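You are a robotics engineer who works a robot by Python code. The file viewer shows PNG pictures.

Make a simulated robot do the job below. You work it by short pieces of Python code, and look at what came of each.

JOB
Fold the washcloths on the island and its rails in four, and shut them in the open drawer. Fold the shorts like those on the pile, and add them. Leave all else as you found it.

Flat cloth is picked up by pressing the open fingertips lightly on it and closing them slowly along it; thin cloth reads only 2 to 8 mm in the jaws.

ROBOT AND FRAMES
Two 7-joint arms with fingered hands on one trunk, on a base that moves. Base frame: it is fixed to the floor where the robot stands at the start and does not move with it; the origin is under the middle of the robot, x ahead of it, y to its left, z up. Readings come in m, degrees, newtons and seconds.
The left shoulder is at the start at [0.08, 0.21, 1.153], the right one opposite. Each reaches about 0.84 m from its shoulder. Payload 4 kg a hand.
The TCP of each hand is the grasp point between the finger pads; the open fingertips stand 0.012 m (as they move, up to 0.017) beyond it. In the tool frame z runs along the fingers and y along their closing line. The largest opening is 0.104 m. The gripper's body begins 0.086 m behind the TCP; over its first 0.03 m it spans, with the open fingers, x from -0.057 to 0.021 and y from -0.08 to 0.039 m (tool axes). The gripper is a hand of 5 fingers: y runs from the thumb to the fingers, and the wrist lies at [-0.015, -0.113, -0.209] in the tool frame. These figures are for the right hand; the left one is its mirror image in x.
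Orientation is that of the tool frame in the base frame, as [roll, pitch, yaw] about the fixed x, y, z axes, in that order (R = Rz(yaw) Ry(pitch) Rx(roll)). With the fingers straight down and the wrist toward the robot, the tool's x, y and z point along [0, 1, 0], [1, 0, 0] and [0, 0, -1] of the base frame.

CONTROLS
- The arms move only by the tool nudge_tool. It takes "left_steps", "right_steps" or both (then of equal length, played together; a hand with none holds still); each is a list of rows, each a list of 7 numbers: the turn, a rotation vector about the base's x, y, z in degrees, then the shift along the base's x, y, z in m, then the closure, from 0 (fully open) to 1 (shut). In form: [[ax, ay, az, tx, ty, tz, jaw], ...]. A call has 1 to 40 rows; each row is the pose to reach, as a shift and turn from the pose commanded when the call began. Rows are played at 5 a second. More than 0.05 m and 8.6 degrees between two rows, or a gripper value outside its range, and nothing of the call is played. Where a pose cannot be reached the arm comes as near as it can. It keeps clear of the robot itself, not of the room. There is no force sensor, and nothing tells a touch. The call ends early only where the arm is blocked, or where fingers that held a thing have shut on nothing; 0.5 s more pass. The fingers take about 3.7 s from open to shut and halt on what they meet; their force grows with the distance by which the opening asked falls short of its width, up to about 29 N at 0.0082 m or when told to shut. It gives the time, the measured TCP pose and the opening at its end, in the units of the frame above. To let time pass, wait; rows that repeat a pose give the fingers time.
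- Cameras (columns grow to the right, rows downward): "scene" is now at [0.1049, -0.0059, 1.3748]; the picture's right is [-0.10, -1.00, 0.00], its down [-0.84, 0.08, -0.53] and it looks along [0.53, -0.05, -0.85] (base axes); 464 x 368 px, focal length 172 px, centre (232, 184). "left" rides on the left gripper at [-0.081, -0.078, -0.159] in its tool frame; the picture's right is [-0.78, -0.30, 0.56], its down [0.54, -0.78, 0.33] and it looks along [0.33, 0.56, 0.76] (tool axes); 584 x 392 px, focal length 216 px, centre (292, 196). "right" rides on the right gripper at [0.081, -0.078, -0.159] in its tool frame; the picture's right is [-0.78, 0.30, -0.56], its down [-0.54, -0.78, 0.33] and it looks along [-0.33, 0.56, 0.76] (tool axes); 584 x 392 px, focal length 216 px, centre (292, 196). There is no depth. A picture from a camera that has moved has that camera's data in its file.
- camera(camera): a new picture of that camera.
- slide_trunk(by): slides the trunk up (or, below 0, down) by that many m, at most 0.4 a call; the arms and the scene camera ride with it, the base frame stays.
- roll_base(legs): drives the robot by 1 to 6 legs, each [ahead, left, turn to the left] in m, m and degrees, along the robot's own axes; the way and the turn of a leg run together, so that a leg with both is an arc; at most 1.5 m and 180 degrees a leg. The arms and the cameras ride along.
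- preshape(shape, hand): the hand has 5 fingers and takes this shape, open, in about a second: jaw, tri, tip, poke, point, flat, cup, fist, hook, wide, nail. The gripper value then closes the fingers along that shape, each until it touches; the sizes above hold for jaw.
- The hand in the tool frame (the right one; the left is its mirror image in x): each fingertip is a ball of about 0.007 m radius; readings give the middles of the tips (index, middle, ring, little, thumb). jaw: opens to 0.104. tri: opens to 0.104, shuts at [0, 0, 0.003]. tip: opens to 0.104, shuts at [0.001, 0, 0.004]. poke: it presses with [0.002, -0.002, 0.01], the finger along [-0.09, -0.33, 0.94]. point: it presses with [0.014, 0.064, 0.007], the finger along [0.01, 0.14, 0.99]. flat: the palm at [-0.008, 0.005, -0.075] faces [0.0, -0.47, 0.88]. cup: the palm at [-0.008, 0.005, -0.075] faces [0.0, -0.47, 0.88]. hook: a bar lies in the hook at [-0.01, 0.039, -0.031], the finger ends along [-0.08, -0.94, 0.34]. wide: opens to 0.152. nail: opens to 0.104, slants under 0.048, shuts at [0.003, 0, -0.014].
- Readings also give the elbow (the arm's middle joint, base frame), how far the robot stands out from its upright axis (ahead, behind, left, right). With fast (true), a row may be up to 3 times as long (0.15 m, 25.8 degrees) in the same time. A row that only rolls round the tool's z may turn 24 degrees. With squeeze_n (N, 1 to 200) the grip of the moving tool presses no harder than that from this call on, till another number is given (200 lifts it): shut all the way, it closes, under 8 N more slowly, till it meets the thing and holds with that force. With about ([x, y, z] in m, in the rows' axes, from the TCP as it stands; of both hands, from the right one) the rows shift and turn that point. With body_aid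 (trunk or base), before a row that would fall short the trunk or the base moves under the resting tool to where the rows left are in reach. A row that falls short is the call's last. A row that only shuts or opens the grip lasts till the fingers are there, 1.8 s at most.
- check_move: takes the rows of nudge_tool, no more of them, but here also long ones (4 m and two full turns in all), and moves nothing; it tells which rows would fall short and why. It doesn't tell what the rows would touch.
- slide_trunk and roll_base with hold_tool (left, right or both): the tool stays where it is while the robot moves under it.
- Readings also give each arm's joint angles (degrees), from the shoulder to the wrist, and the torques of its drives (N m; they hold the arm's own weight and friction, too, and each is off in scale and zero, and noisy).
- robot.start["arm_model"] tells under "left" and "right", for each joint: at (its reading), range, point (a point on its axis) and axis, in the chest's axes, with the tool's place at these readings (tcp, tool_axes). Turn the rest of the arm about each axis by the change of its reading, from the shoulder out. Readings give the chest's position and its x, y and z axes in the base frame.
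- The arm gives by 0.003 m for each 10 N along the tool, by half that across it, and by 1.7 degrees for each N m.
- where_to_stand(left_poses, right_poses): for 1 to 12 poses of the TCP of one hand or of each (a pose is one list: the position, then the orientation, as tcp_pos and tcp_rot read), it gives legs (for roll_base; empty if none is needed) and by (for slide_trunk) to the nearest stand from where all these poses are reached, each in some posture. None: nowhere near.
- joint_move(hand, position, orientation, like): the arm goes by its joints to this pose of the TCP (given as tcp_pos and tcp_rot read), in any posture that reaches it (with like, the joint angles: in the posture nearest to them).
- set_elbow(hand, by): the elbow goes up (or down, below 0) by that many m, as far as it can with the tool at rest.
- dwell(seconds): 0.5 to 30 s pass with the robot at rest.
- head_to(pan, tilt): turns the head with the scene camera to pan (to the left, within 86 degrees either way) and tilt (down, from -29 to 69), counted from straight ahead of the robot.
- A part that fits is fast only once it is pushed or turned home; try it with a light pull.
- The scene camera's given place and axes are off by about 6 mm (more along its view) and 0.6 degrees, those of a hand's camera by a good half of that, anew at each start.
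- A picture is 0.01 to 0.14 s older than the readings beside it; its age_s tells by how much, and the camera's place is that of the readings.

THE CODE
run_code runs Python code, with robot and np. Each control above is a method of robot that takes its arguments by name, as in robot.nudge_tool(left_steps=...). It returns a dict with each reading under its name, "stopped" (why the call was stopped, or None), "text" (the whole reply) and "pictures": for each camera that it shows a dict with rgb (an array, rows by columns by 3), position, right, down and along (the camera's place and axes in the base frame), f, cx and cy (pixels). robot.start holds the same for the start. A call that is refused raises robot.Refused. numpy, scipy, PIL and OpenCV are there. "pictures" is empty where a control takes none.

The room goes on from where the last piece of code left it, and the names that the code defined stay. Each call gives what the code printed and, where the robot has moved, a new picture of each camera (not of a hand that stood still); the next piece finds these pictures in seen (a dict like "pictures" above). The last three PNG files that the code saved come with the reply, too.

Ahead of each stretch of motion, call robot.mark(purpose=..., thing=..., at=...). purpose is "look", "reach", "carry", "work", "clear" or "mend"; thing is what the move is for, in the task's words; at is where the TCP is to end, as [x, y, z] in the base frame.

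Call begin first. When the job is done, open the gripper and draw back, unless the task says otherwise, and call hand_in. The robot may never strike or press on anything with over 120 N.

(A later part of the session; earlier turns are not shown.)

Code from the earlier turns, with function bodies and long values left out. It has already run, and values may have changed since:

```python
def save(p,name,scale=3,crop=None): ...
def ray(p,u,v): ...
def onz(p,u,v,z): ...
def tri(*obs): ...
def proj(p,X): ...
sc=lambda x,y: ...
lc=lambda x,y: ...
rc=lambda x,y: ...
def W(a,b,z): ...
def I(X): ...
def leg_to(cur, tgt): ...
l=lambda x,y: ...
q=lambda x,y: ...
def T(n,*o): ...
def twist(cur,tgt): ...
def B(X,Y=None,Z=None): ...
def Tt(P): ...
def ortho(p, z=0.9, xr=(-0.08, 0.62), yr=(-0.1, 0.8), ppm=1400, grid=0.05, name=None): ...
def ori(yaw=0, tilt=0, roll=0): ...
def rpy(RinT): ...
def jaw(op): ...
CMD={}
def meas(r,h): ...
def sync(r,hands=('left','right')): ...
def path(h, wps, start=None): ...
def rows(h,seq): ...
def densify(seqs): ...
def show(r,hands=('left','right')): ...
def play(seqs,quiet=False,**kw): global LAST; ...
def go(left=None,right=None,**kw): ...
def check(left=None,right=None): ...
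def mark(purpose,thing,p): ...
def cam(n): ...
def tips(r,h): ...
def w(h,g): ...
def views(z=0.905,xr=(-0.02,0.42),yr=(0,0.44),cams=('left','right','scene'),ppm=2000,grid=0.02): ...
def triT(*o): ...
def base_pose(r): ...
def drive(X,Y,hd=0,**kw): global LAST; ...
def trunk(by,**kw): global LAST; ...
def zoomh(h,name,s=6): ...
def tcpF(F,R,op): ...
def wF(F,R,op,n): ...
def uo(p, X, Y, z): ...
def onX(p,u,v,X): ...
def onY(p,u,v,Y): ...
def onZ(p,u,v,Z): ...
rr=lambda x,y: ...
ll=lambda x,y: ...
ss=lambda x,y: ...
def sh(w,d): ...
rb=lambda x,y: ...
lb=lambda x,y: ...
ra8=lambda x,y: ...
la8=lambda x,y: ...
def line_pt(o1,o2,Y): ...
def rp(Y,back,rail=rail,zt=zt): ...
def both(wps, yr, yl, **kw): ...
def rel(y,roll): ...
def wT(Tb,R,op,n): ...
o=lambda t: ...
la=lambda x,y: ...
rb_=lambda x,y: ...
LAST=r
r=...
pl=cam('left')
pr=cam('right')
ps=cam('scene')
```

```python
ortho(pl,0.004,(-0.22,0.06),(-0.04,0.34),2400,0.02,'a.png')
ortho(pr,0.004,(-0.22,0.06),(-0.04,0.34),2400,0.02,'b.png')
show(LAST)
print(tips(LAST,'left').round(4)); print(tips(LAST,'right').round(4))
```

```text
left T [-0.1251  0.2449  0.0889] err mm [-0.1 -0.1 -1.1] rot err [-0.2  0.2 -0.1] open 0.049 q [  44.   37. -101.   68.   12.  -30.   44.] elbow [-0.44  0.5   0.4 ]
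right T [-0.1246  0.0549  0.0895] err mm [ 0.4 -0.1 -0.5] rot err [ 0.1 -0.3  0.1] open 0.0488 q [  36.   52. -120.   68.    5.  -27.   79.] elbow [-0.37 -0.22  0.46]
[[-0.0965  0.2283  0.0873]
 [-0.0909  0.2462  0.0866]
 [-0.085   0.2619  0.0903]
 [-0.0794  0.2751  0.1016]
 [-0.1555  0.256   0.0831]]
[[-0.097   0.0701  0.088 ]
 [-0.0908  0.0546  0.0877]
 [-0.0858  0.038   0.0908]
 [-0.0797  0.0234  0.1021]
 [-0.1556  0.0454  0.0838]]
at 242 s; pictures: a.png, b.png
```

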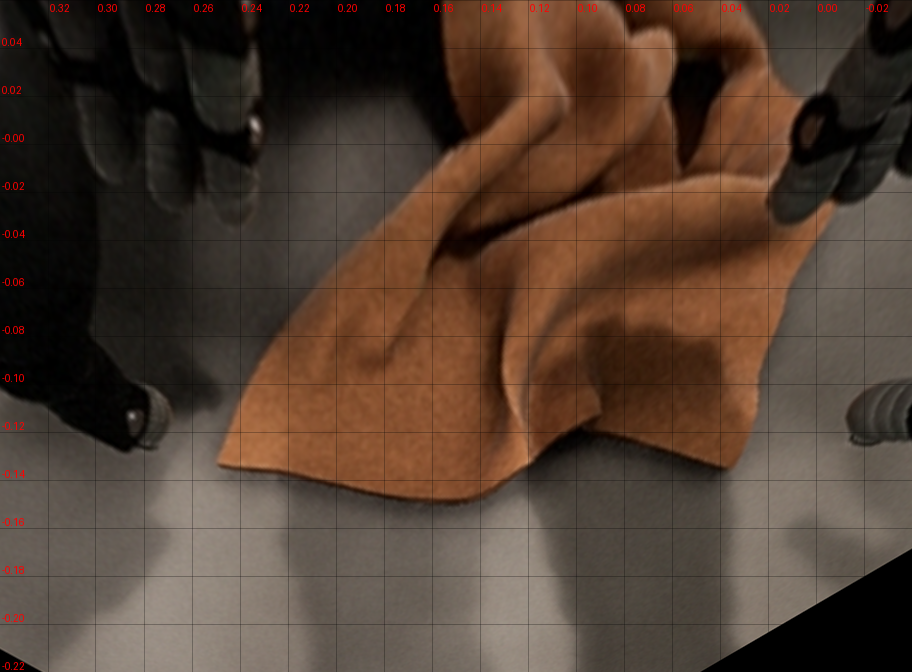

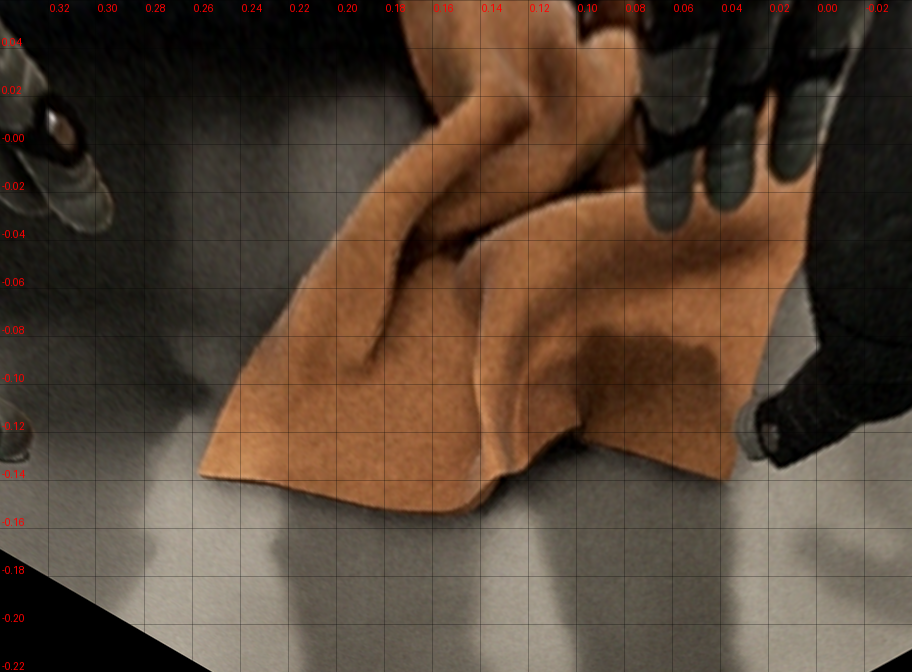

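```python
RL=ori(-20,3.5,-2); RR=ori(20,3.5,2)
wl=wT((-0.151,0.239,0.006),RL,0.05,6); wr=wT((-0.146,0.049,0.006),RR,0.05,6)
print(wl[0],wr[0])
check(left=[wl],right=[wr])
print(LAST['left_joint torques'] if 'left_joint torques' in LAST else [k for k in LAST.keys()])
```

```text
[-0.1211  0.2282  0.0109] [-0.1161  0.0598  0.0109]
every row is in reach
left fingertips at the last pose, as now bent (base frame): [[0.869, 0.493, 0.008], [0.886, 0.492, 0.008], [0.903, 0.489, 0.011], [0.917, 0.486, 0.023], [0.883, 0.557, 0.005]]
right fingertips at the last pose, as now bent (base frame): [[0.739, 0.458, 0.009], [0.725, 0.448, 0.008], [0.711, 0.438, 0.012], [0.698, 0.429, 0.023], [0.698, 0.508, 0.006]]
[-0.22, 6.61, 2.38, 4.15, -0.28, 0.6, -0.05]
at 242 s; pictures: scene
```

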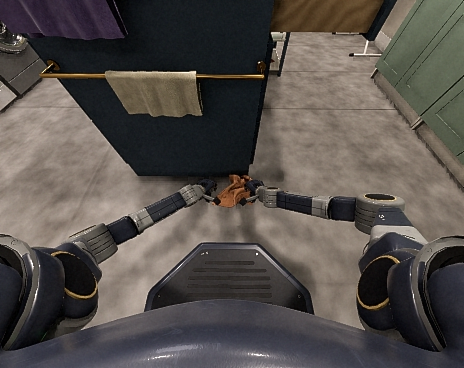

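```python
mark('mend','orange washcloth',wr[0])
r=go(left=[(wl[0]+[0,0,0.02],RL,jaw(0.05),4),(wl[0]+[0,0,0.0003],RL,jaw(0.05),4)],right=[(wr[0]+[0,0,0.02],RR,jaw(0.05),4),(wr[0]+[0,0,0.0003],RR,jaw(0.05),4)],squeeze_n=12)
print(tips(r,'left').round(4)); print(tips(r,'right').round(4))
print(r['left_joint torques'],r['right_joint torques'])
save(cam('left'),'a.png',2);save(cam('right'),'b.png',2)
```

```text
left T [-0.1208  0.2277  0.0138] err mm [ 0.3 -0.5  2.6] rot err [0.2 0.3 0.2] open 0.05 q [ 26.  33. -91.  45.   9. -16.  46.] elbow [-0.42  0.45  0.38]
right T [-0.1157  0.0603  0.0137] err mm [0.4 0.5 2.5] rot err [-0.1  0.2 -0.1] open 0.0495 q [  25.   42. -111.   45.   -0.  -14.   78.] elbow [-0.38 -0.16  0.42]
[[-0.0927  0.2103  0.0117]
 [-0.0866  0.228   0.0112]
 [-0.0802  0.2435  0.015 ]
 [-0.074   0.2564  0.0263]
 [-0.1524  0.2391  0.0089]]
[[-0.0886  0.0763  0.0117]
 [-0.082   0.061   0.0114]
 [-0.0764  0.0447  0.0144]
 [-0.0696  0.0303  0.0257]
 [-0.1459  0.0479  0.009 ]]
[-0.53, 5.75, -0.35, 1.99, 0.0, 0.04, -0.11] [-0.06, 6.53, 1.53, 1.41, -0.12, -0.2, -0.08]
at 244 s; pictures: scene, right, left, a.png, b.png
```

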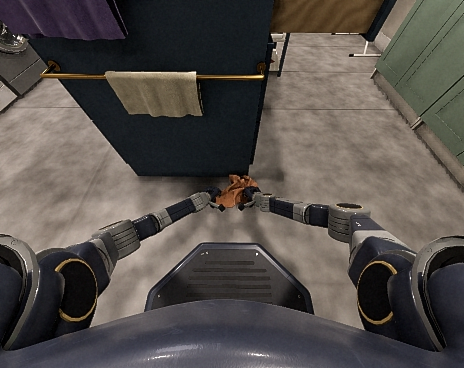

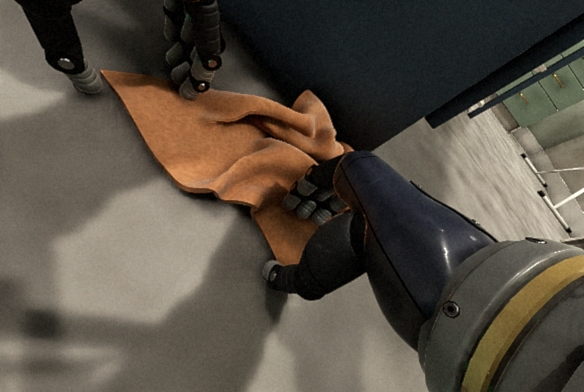

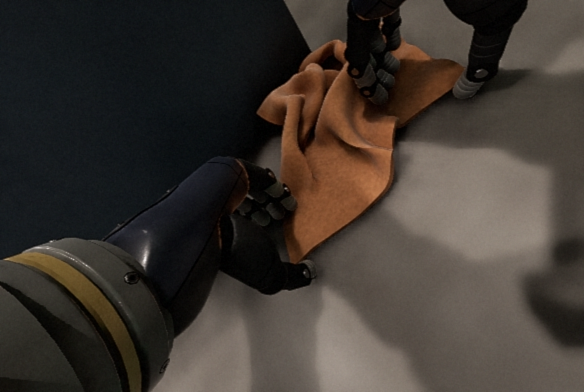

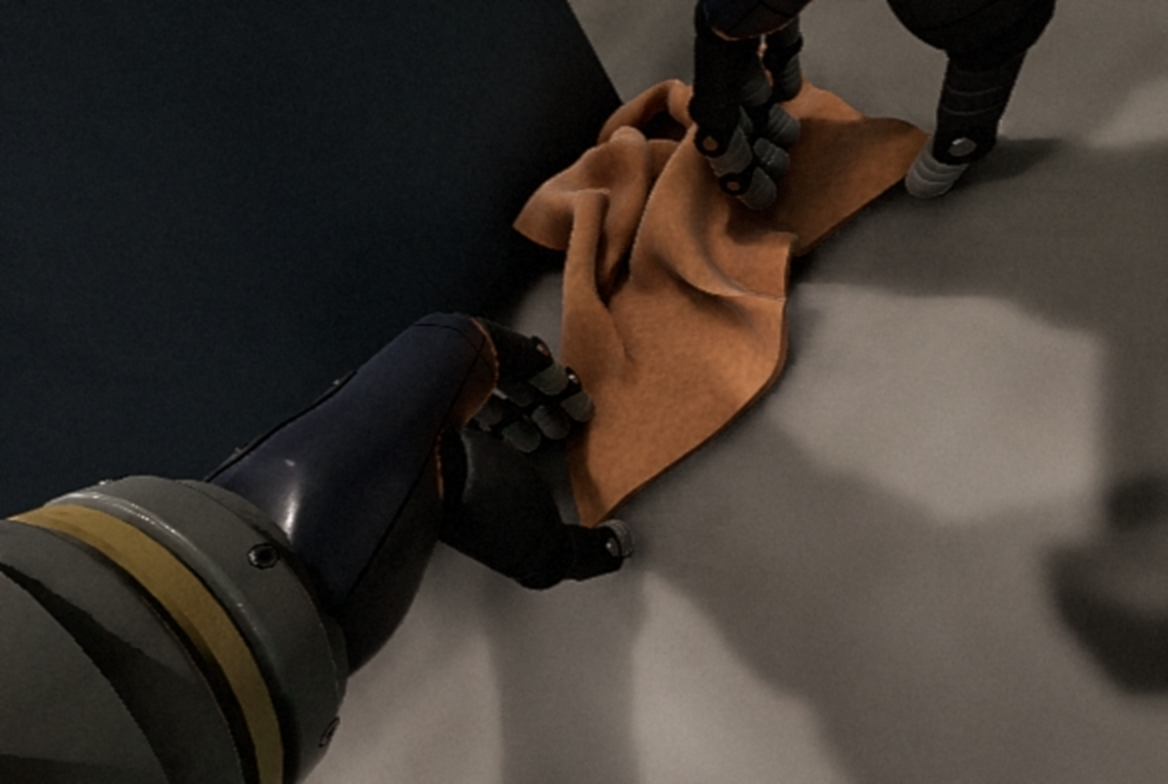

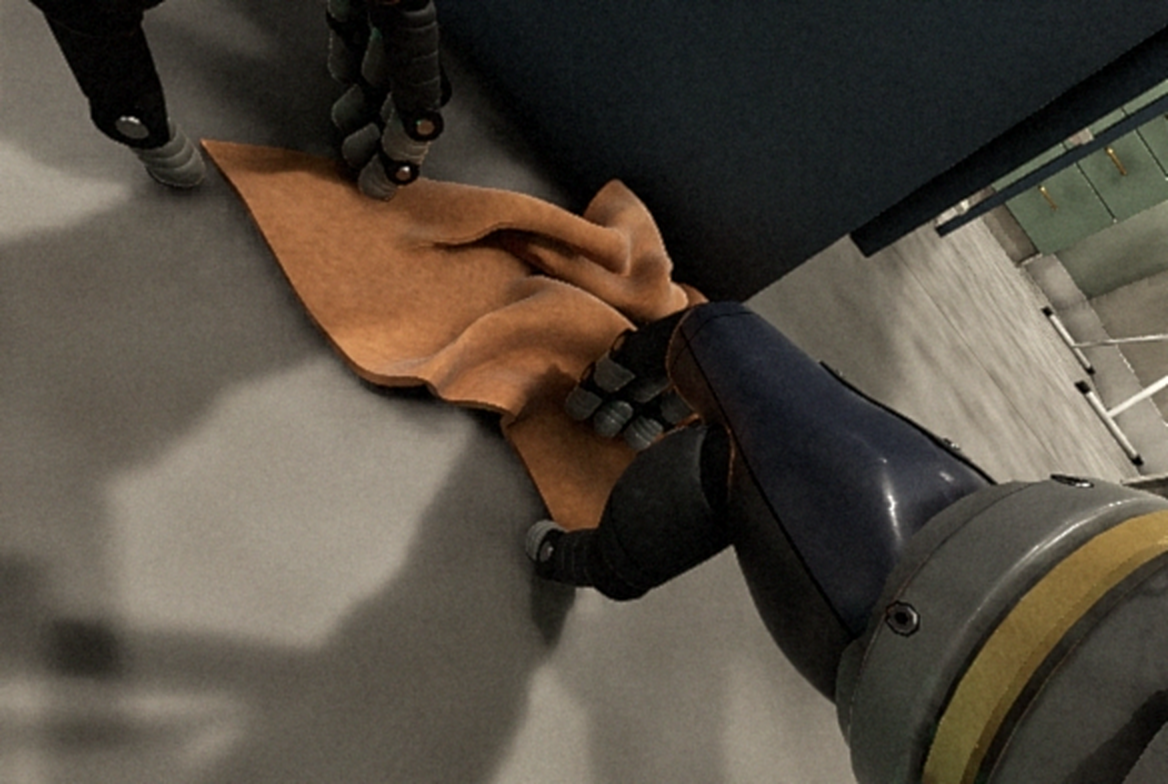

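```python
RL2=ori(-20,6,-2); RR2=ori(20,6,2)
hl=np.array([np.cos(np.radians(-20)),np.sin(np.radians(-20)),0]); hr=np.array([hl[0],-hl[1],0])
p_l=CMD['left'][0].copy(); p_r=CMD['right'][0].copy(); p_l[2]=p_r[2]=0.0108
r=go(left=[(p_l+0.002*hl,RL2,jaw(0.042),2),(p_l+0.009*hl,RL2,jaw(0.008),9),(p_l+0.009*hl+[0,0,0.0005],RL2,1,2),(None,None,1,2),(p_l+0.009*hl+[0,0,0.045],RL2,1,5)],
     right=[(p_r+0.002*hr,RR2,jaw(0.042),2),(p_r+0.009*hr,RR2,jaw(0.008),9),(p_r+0.009*hr+[0,0,0.0005],RR2,1,2),(None,None,1,2),(p_r+0.009*hr+[0,0,0.045],RR2,1,5)],squeeze_n=12)
save(cam('left'),'a.png',2);save(cam('right'),'b.png',2)
```

```text
left T [-0.1137  0.225   0.0554] err mm [-1.1 -0.2 -0.4] rot err [-0.  -0.1  0.1] open 0.0045 q [ 35.  34. -95.  57.   7. -22.  46.] elbow [-0.43  0.47  0.39]
right T [-0.1077  0.0631  0.0557] err mm [-0.1  0.3 -0.1] rot err [-0.1 -0.2 -0.1] open 0.008 q [  31.   46. -114.   56.   -1.  -20.   78.] elbow [-0.38 -0.19  0.43]
at 250 s; pictures: scene, right, left, a.png, b.png
```

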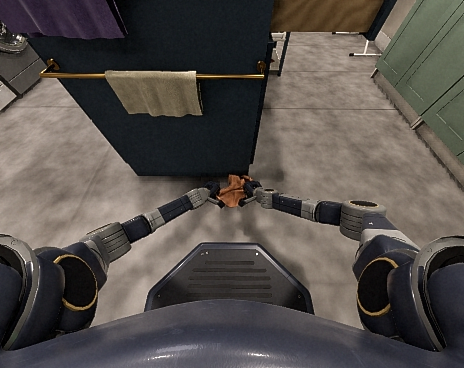

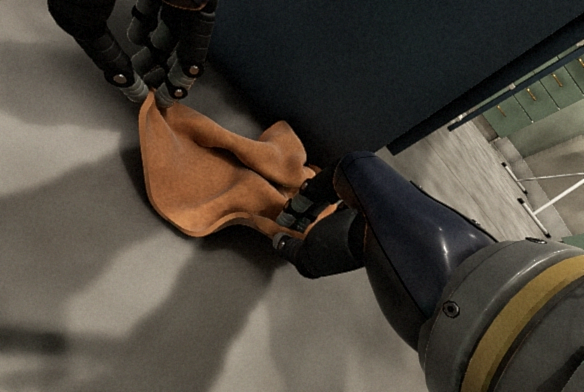

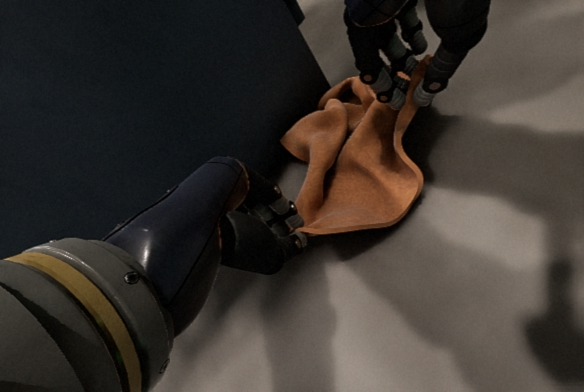

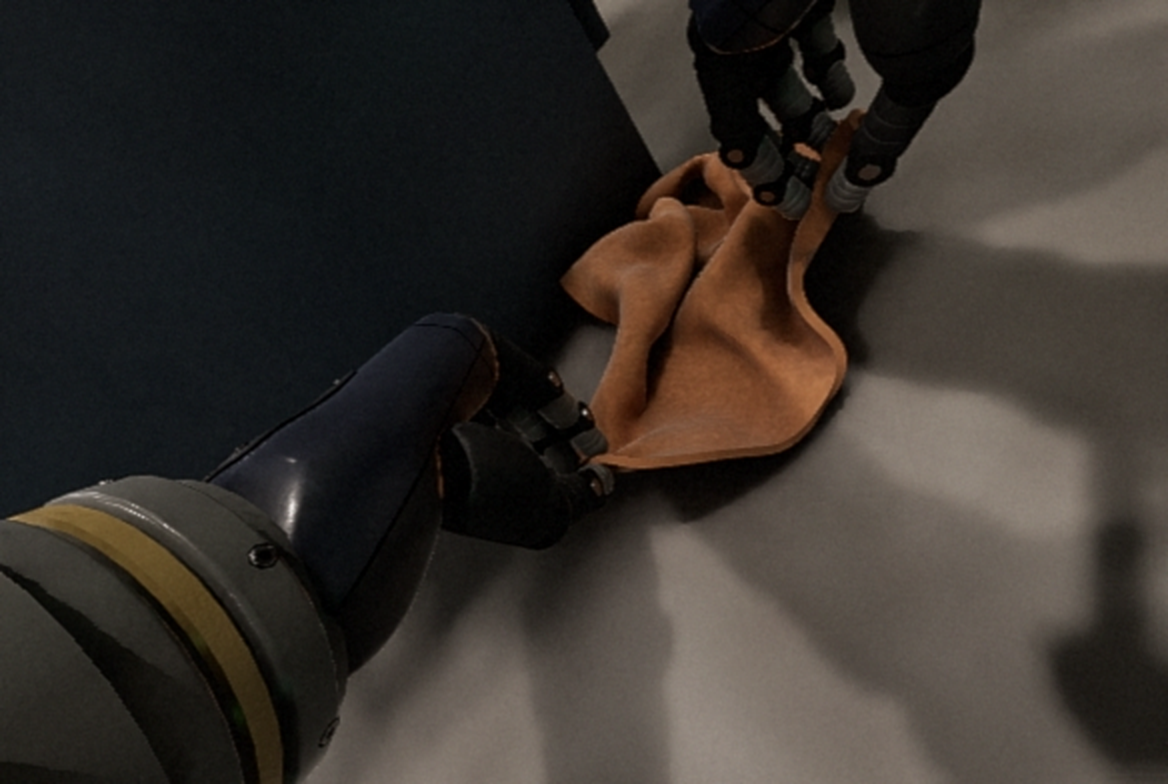

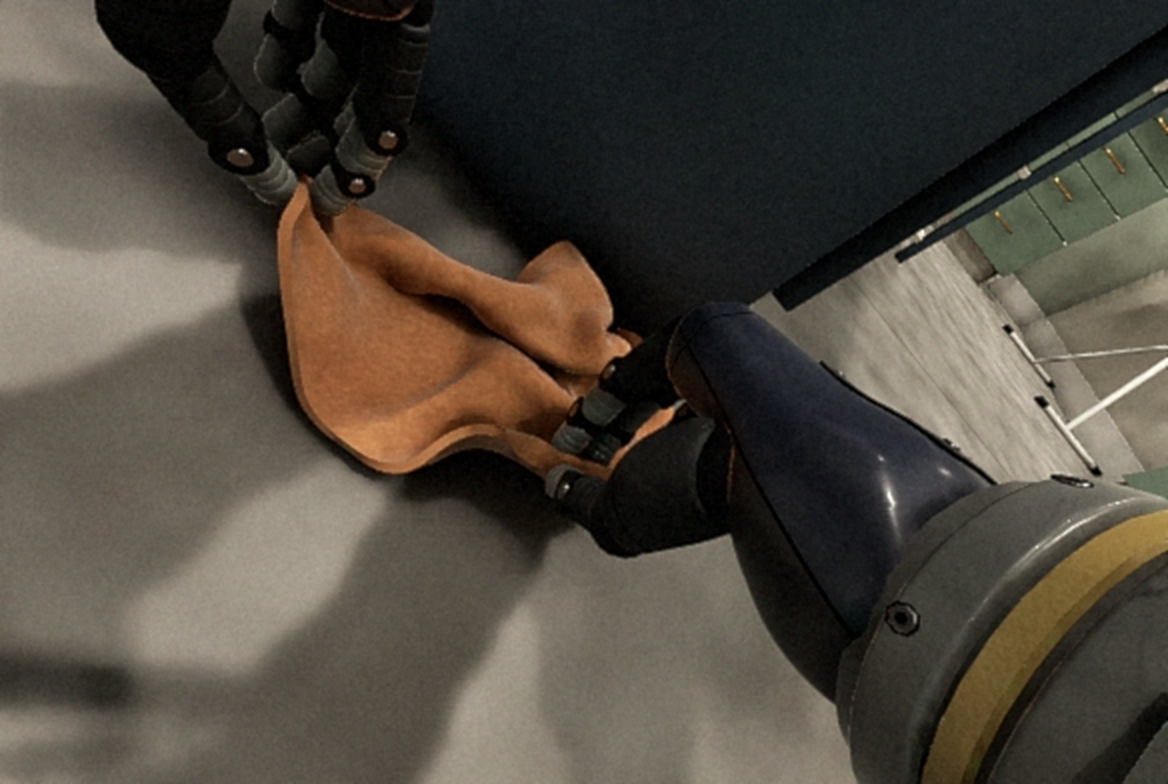

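```python
wL=[((-0.14,0.24,0.16),ori(-12,10,-4),1,5),((-0.17,0.252,0.34),ori(-4,18,-7),1,6),((-0.17,0.252,0.59),ori(0,28,-8),1,8)]
wR=[((-0.14,0.055,0.16),ori(12,10,4),1,5),((-0.17,0.046,0.34),ori(4,18,7),1,6),((-0.17,0.046,0.59),ori(0,28,8),1,8)]
check(left=wL,right=wR)
```

```text
every row is in reach
left fingertips at the last pose, as now bent (base frame): [[0.887, 0.566, 0.591], [0.903, 0.571, 0.589], [0.919, 0.579, 0.588], [0.934, 0.586, 0.597], [0.888, 0.583, 0.584]]
right fingertips at the last pose, as now bent (base frame): [[0.698, 0.521, 0.592], [0.683, 0.516, 0.591], [0.665, 0.516, 0.589], [0.648, 0.515, 0.599], [0.69, 0.536, 0.584]]
at 250 s; pictures: scene
```

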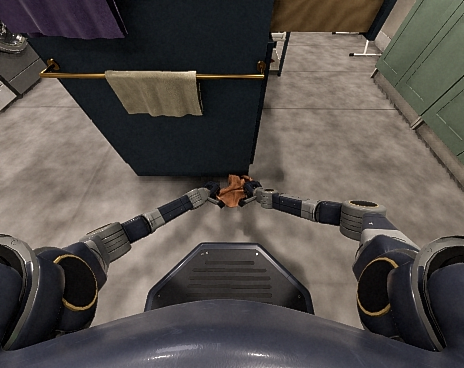

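```python
mark('mend','orange washcloth',(-0.17,0.046,0.59))
r=go(left=wL,right=wR,squeeze_n=12)
save(cam('scene'),'a.png',2)
```

```text
left T [-0.1704  0.2516  0.5886] err mm [-0.4 -0.4 -1.4] rot err [ 0.  -0.2 -0. ] open 0.0045 q [  30.   67.  -50.  130.   26. -105.   55.] elbow [-0.33  0.51  0.51]
right T [-0.1698  0.0459  0.5899] err mm [ 0.2 -0.1 -0.1] rot err [-0.3  0.1  0. ] open 0.008 q [ 42.  86. -63. 130.  40. -94.  73.] elbow [-0.35 -0.27  0.6 ]
at 254 s; pictures: scene, right, left, a.png
```

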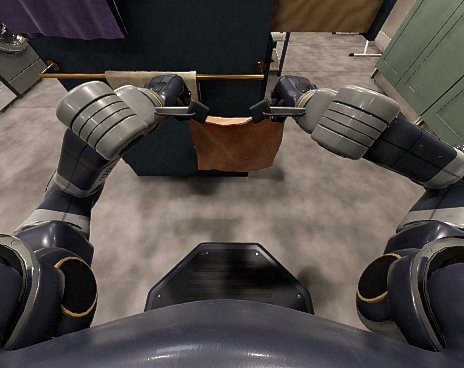

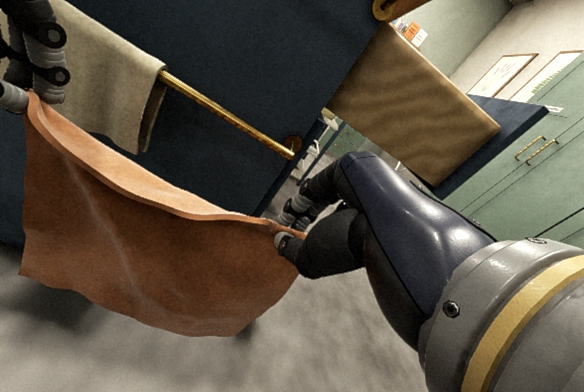

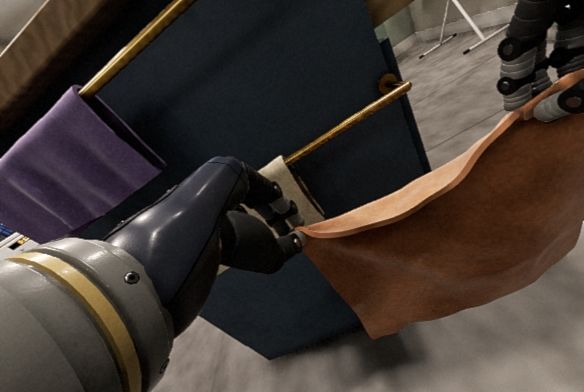

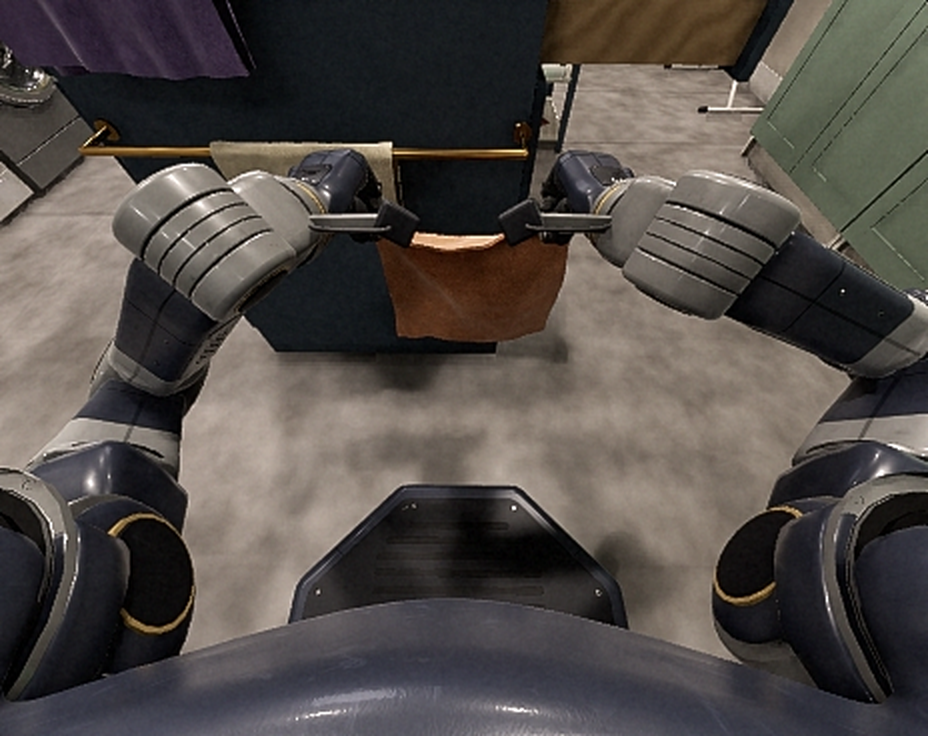

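```python
Lb2=cam('left');Rb2=cam('right');Sb2=cam('scene')
mark('mend','orange washcloth',(-0.17,0.046,1.13))
trunk(0.4); trunk(1.175-LAST['chest position'][2])
show(LAST)
save(cam('scene'),'a.png',2)
```

```text
chest z 1.0343 None
chest z 1.1757 None
left T [-0.1693  0.252   1.1288] err mm [0. 0. 0.] rot err [0. 0. 0.] open 0.0045 q [  30.   67.  -50.  130.   26. -105.   55.] elbow [-0.33  0.51  1.05]
right T [-0.1686  0.0458  1.1295] err mm [0. 0. 0.] rot err [0. 0. 0.] open 0.008 q [ 42.  86. -63. 130.  40. -93.  74.] elbow [-0.35 -0.28  1.15]
at 264 s; pictures: scene, right, left, a.png
```

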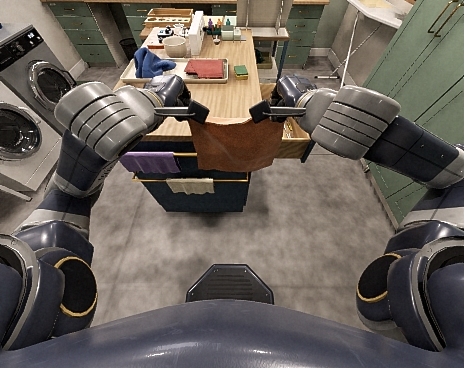

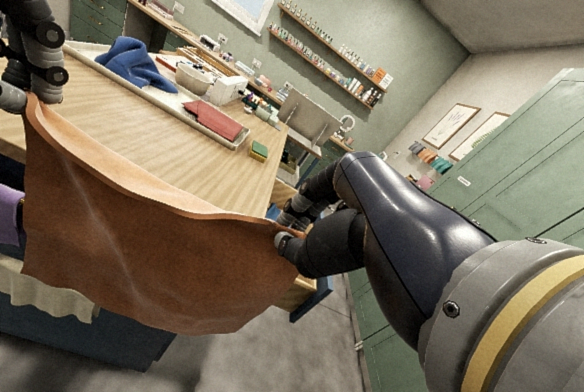

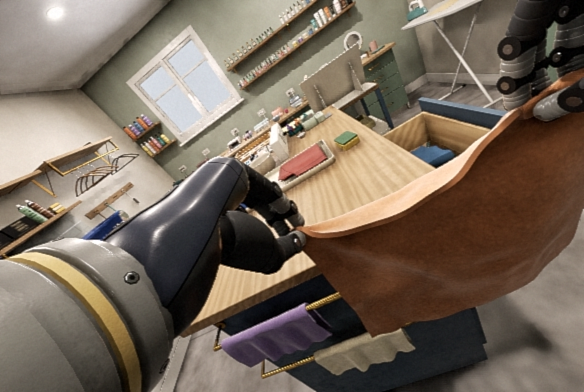

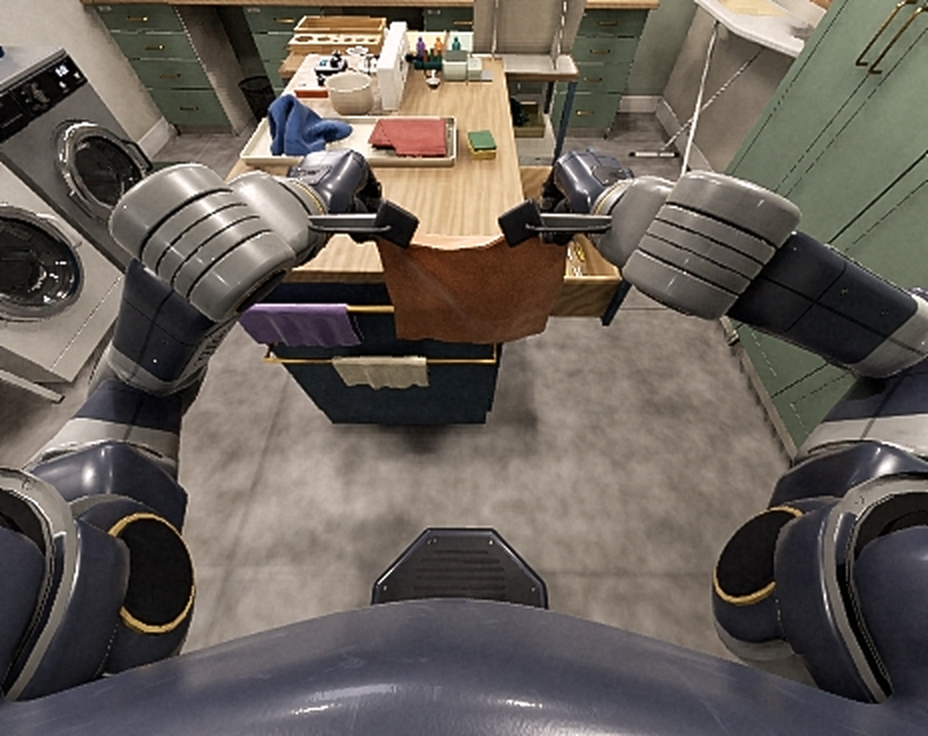

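```python
L=seen['left'];R_=seen['right'];S=seen['scene']
print(triT((L,372,338),(R_,20,274),(S,198,169)))
print(triT((R_,236,333),(S,272,166)))
print(triT((R_,178,335),(S,255,171),(L,497,303)))
print(onX(S,282,128,-0.17) if True else 0)
```

```text
(array([-0.162,  0.268,  0.901]), [0.0058, 0.0027, 0.0043])
(array([-0.132, -0.003,  0.88 ]), [0.0021, 0.0021])
(array([-0.14 ,  0.075,  0.845]), [0.0048, 0.0166, 0.0165])
[-0.17    0.0188  1.0907]
at 264 s; pictures: none, as the robot has not moved
```

```python
mark('carry','orange washcloth',(0.29,0.02,1.01))
drive(-0.36,0.124,0)
show(LAST)
yl=CMD['left'][0][1]; yr=CMD['right'][0][1]; print(yl,yr)
yl=0.228; yr=0.019
wps=[(0.19,0,1.075,26,1,6),(0.29,0,1.005,24,1,8)]
r=both(wps,yr,yl,squeeze_n=12)
save(cam('scene'),'a.png',2)
```

```text
base [-0.356  0.117 -0.6  ] None
left T [0.1162 0.2184 1.129 ] err mm [0. 0. 0.] rot err [0. 0. 0.] open 0.0045 q [  30.   67.  -50.  130.   26. -105.   55.] elbow [-0.04  0.48  1.05]
right T [0.1145 0.0124 1.1302] err mm [0. 0. 0.] rot err [0. 0. 0.] open 0.008 q [ 42.  86. -63. 130.  40. -93.  74.] elbow [-0.07 -0.31  1.15]
0.21840898337617734 0.012422475469449662
left T [0.2892 0.2282 1.0052] err mm [-0.8  0.2  0.2] rot err [ 0.3 -0.  -0.1] open 0.0045 q [ 31.  56. -60.  94.  18. -67.  45.] elbow [-0.07  0.47  1.  ]
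right T [0.2888 0.0191 1.0053] err mm [-1.2  0.1  0.3] rot err [-0.2 -0.1  0. ] open 0.008 q [ 35.  74. -80.  93.  26. -60.  64.] elbow [-0.06 -0.27  1.09]
at 271 s; pictures: scene, right, left, a.png
```

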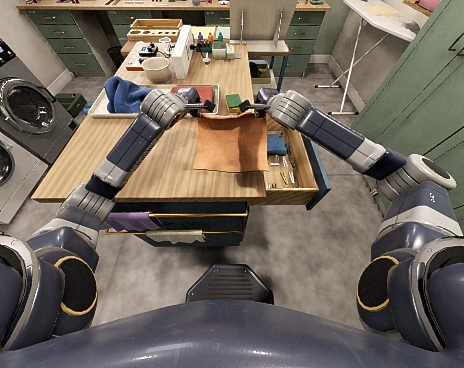

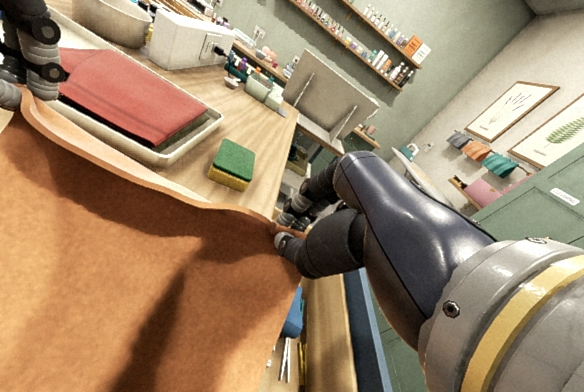

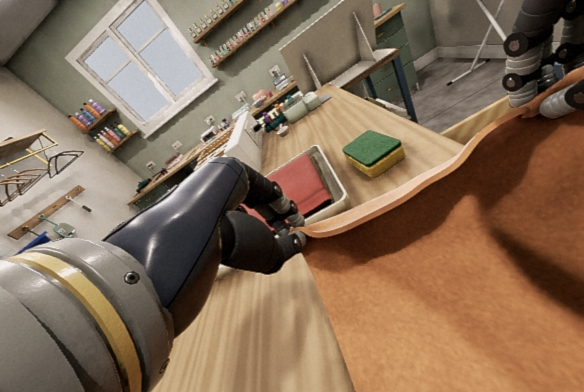

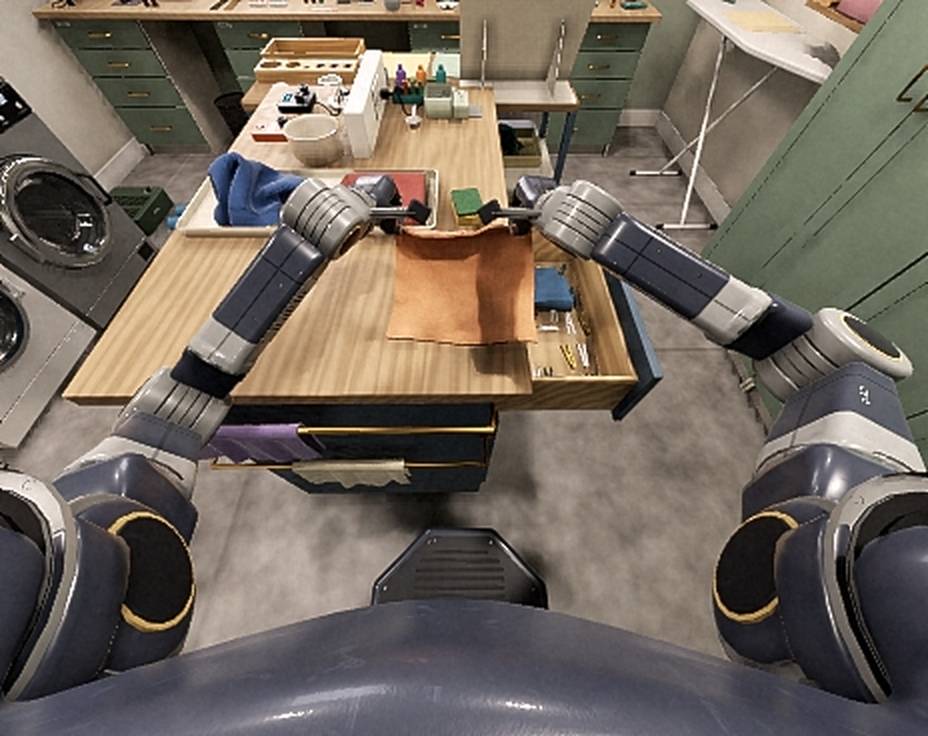

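```python
ortho(cam('scene'),0.904,(0.0,0.40),(-0.08,0.32),2000,0.02,'a.png')
save(cam('left'),'b.png',2);save(cam('right'),'c.png',2)
```

```text
at 271 s; pictures: a.png, b.png, c.png
```

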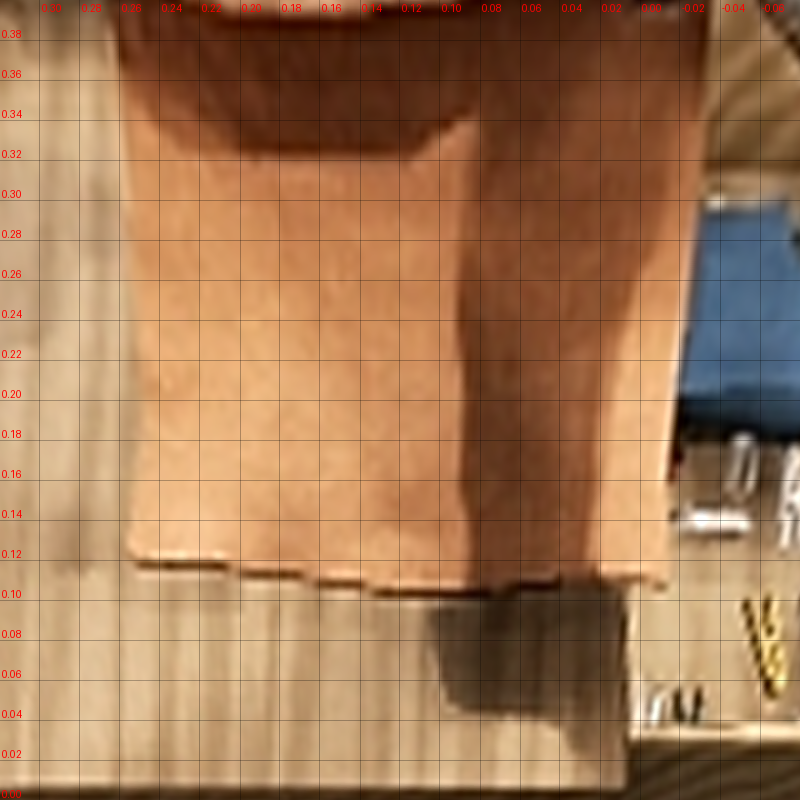

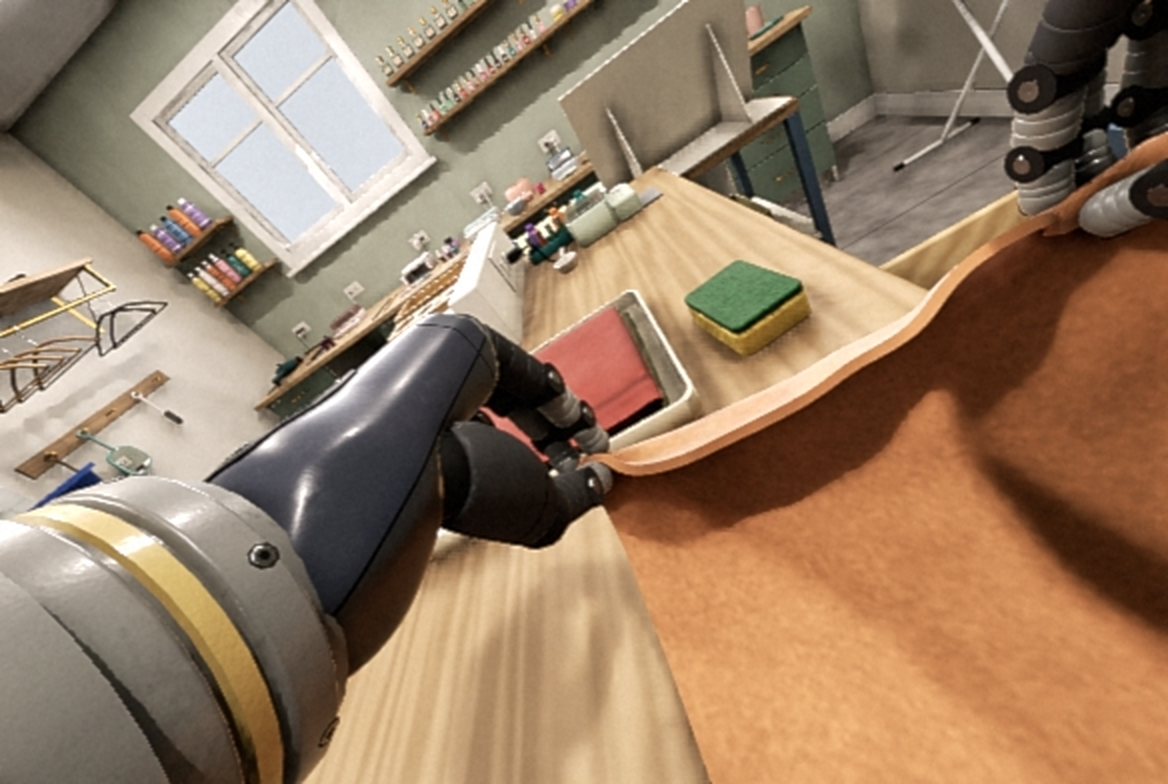

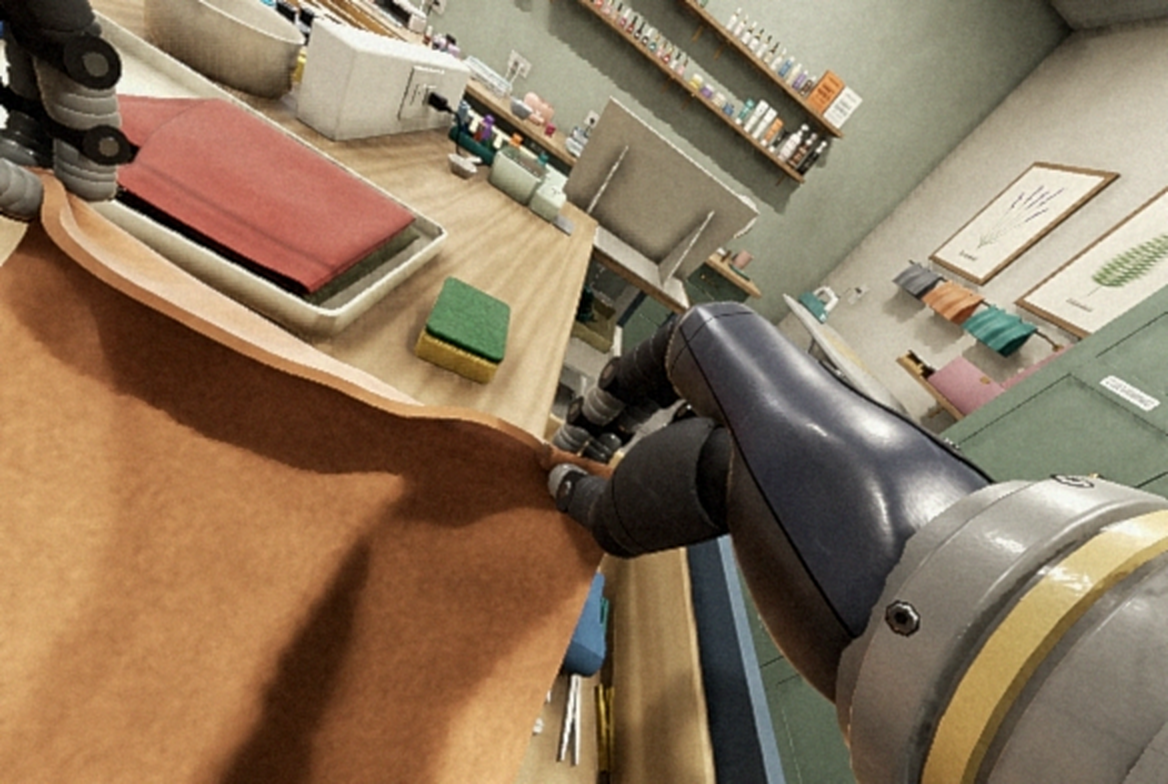

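```python
mark('work','orange washcloth',(0.132,0.018,0.921))
r=go(left=[((0.24,0.232,1.003),ori(0,26,-8),1,4),((0.18,0.234,0.978),ori(0,30,-8),1,4),((0.143,0.234,0.942),ori(0,34,-8),1,4),((0.132,0.234,0.922),ori(0,35,-8),1,3)],
     right=[((0.24,0.018,1.003),ori(0,26,8),1,4),((0.18,0.018,0.978),ori(0,30,8),1,4),((0.143,0.018,0.942),ori(0,34,8),1,4),((0.132,0.018,0.922),ori(0,35,8),1,3)],squeeze_n=12)
ortho(cam('scene'),0.908,(0.0,0.40),(-0.08,0.32),2000,0.02,'a.png')
save(cam('left'),'b.png',2);save(cam('right'),'c.png',2)
```

```text
left T [0.131  0.2341 0.9225] err mm [-1.   0.1  0.5] rot err [ 0.1  0.1 -0.1] open 0.0045 q [  88.   24. -117.  123.  -20.  -50.   49.] elbow [-0.29  0.46  0.91]
right T [0.1308 0.0185 0.9225] err mm [-1.2  0.5  0.5] rot err [ 0.1 -0.1  0.2] open 0.008 q [  61.   50. -114.  122.  -24.  -63.   83.] elbow [-0.18 -0.31  0.99]
at 274 s; pictures: scene, right, left, a.png, b.png, c.png
```

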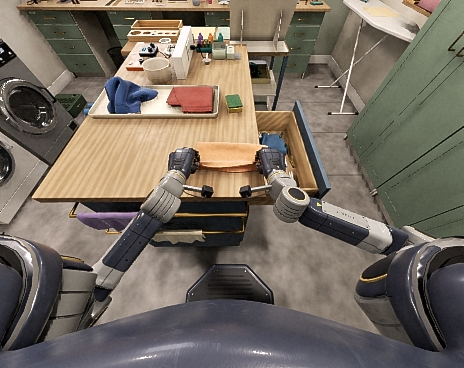

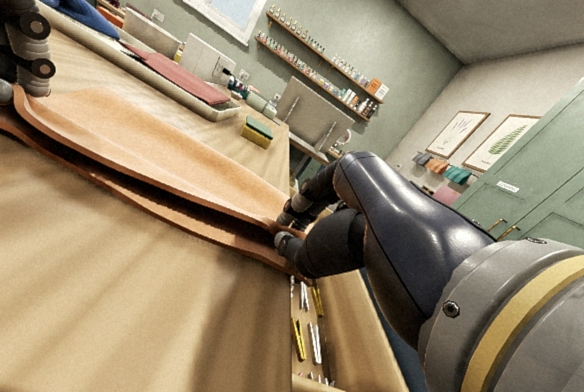

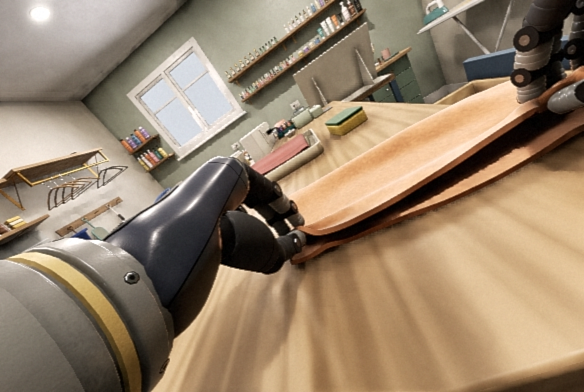

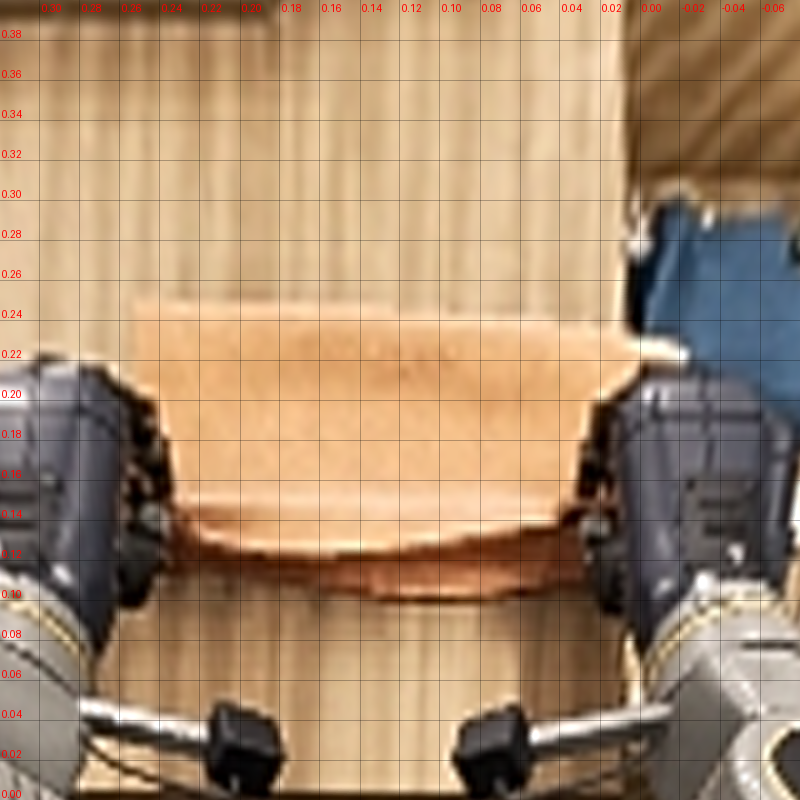

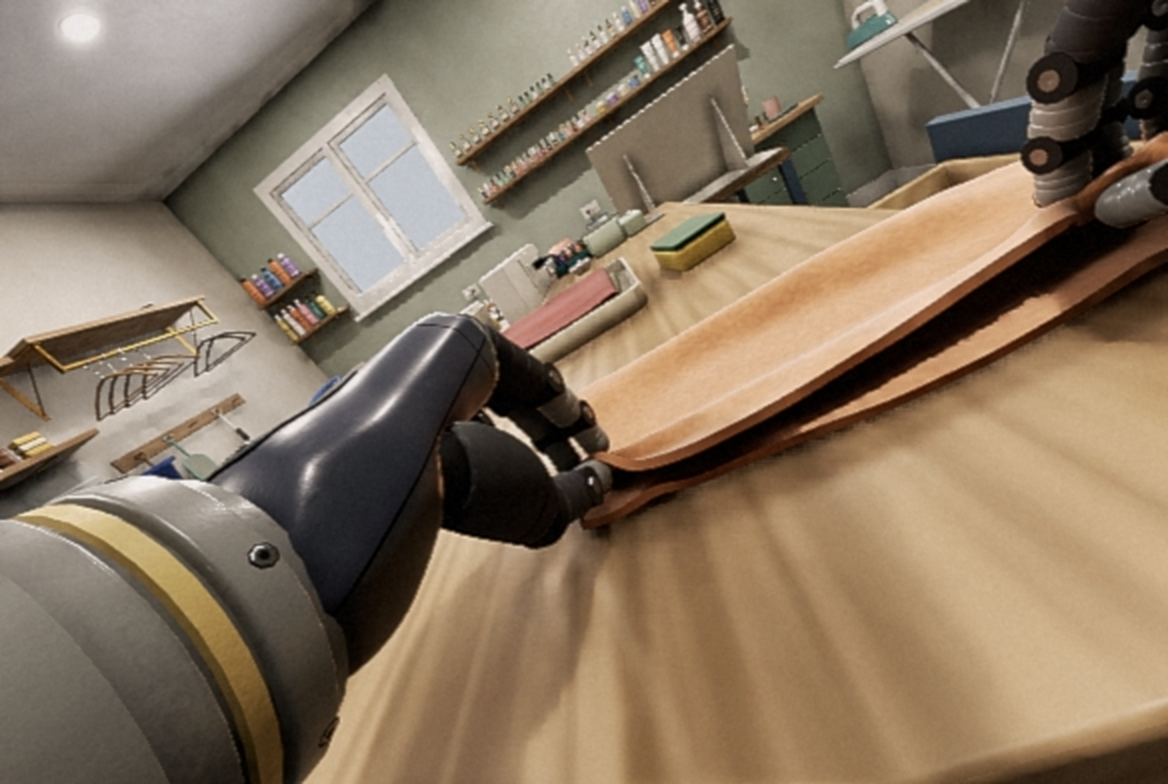

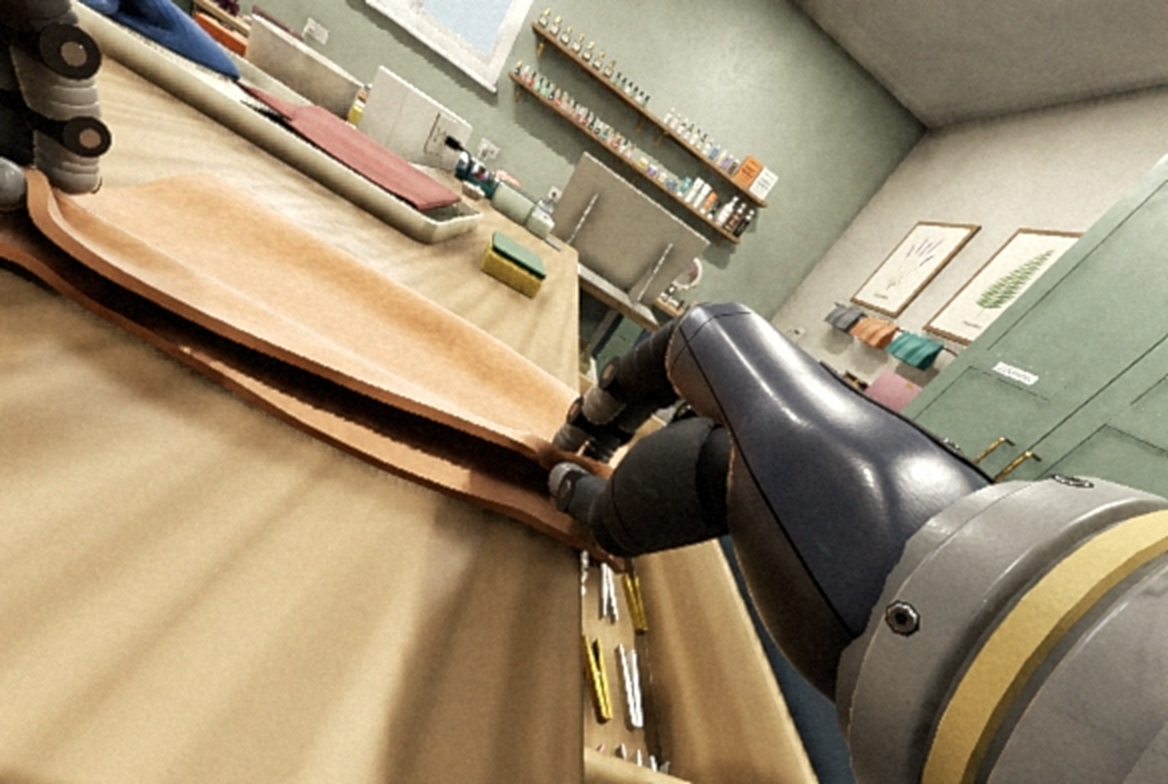

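```python
RLa=ori(0,35,-8);RRa=ori(0,35,8)
mark('clear','orange washcloth',(0.17,-0.07,0.95))
wL=[((0.128,0.235,0.921),RLa,1,2),wT((0.112,0.236,0.9165),RLa,0.022,4),wT((0.075,0.24,0.925),RLa,0.035,3),((0.09,0.29,0.99),ori(-8,24,-6),jaw(0.05),5),((0.13,0.33,1.03),ori(-12,10,-4),jaw(0.05),6)]
wR=[((0.123,0.017,0.921),RRa,1,2),wT((0.107,0.016,0.9165),RRa,0.022,4),wT((0.065,0.014,0.922),RRa,0.035,3),((0.09,-0.03,0.965),ori(40,35,4),jaw(0.05),5),((0.165,-0.07,0.95),ori(88,35,0),jaw(0.06),6)]
check(left=wL,right=wR)
```

```text
every row is in reach
left fingertips at the last pose, as now bent (base frame): [[1.03, 0.294, 1.029], [1.047, 0.297, 1.027], [1.064, 0.303, 1.029], [1.08, 0.302, 1.04], [1.035, 0.31, 1.029]]
right fingertips at the last pose, as now bent (base frame): [[0.664, 0.186, 0.953], [0.669, 0.171, 0.954], [0.666, 0.153, 0.954], [0.663, 0.137, 0.965], [0.65, 0.178, 0.945]]
at 274 s; pictures: scene
```

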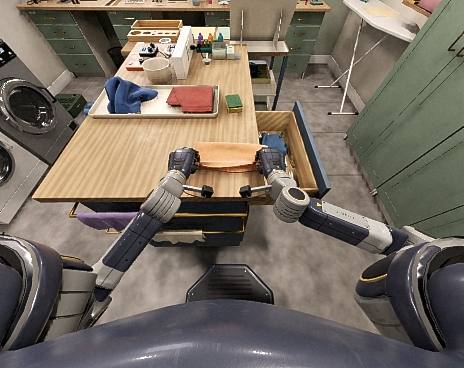

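```python
r=go(left=wL,right=wR,squeeze_n=12)
ortho(cam('scene'),0.908,(0.0,0.36),(-0.08,0.32),2000,0.02,'a.png')
ortho(cam('left'),0.908,(0.0,0.36),(-0.08,0.32),2000,0.02,'b.png');save(cam('right'),'c.png',2)
```

```text
left T [0.1292 0.3308 1.0297] err mm [-0.8  0.8 -0.3] rot err [-0.1  0.   0.1] open 0.048 q [ 68.  73. -69. 119.  61. -74.  34.] elbow [-0.18  0.6   1.08]
right T [ 0.1642 -0.0697  0.9501] err mm [-0.8  0.3  0.1] rot err [0.1 0.2 0.1] open 0.0602 q [  52.   83. -105.   59.  -14.   77.   77.] elbow [-0.11 -0.34  1.14]
at 279 s; pictures: scene, right, left, a.png, b.png, c.png
```

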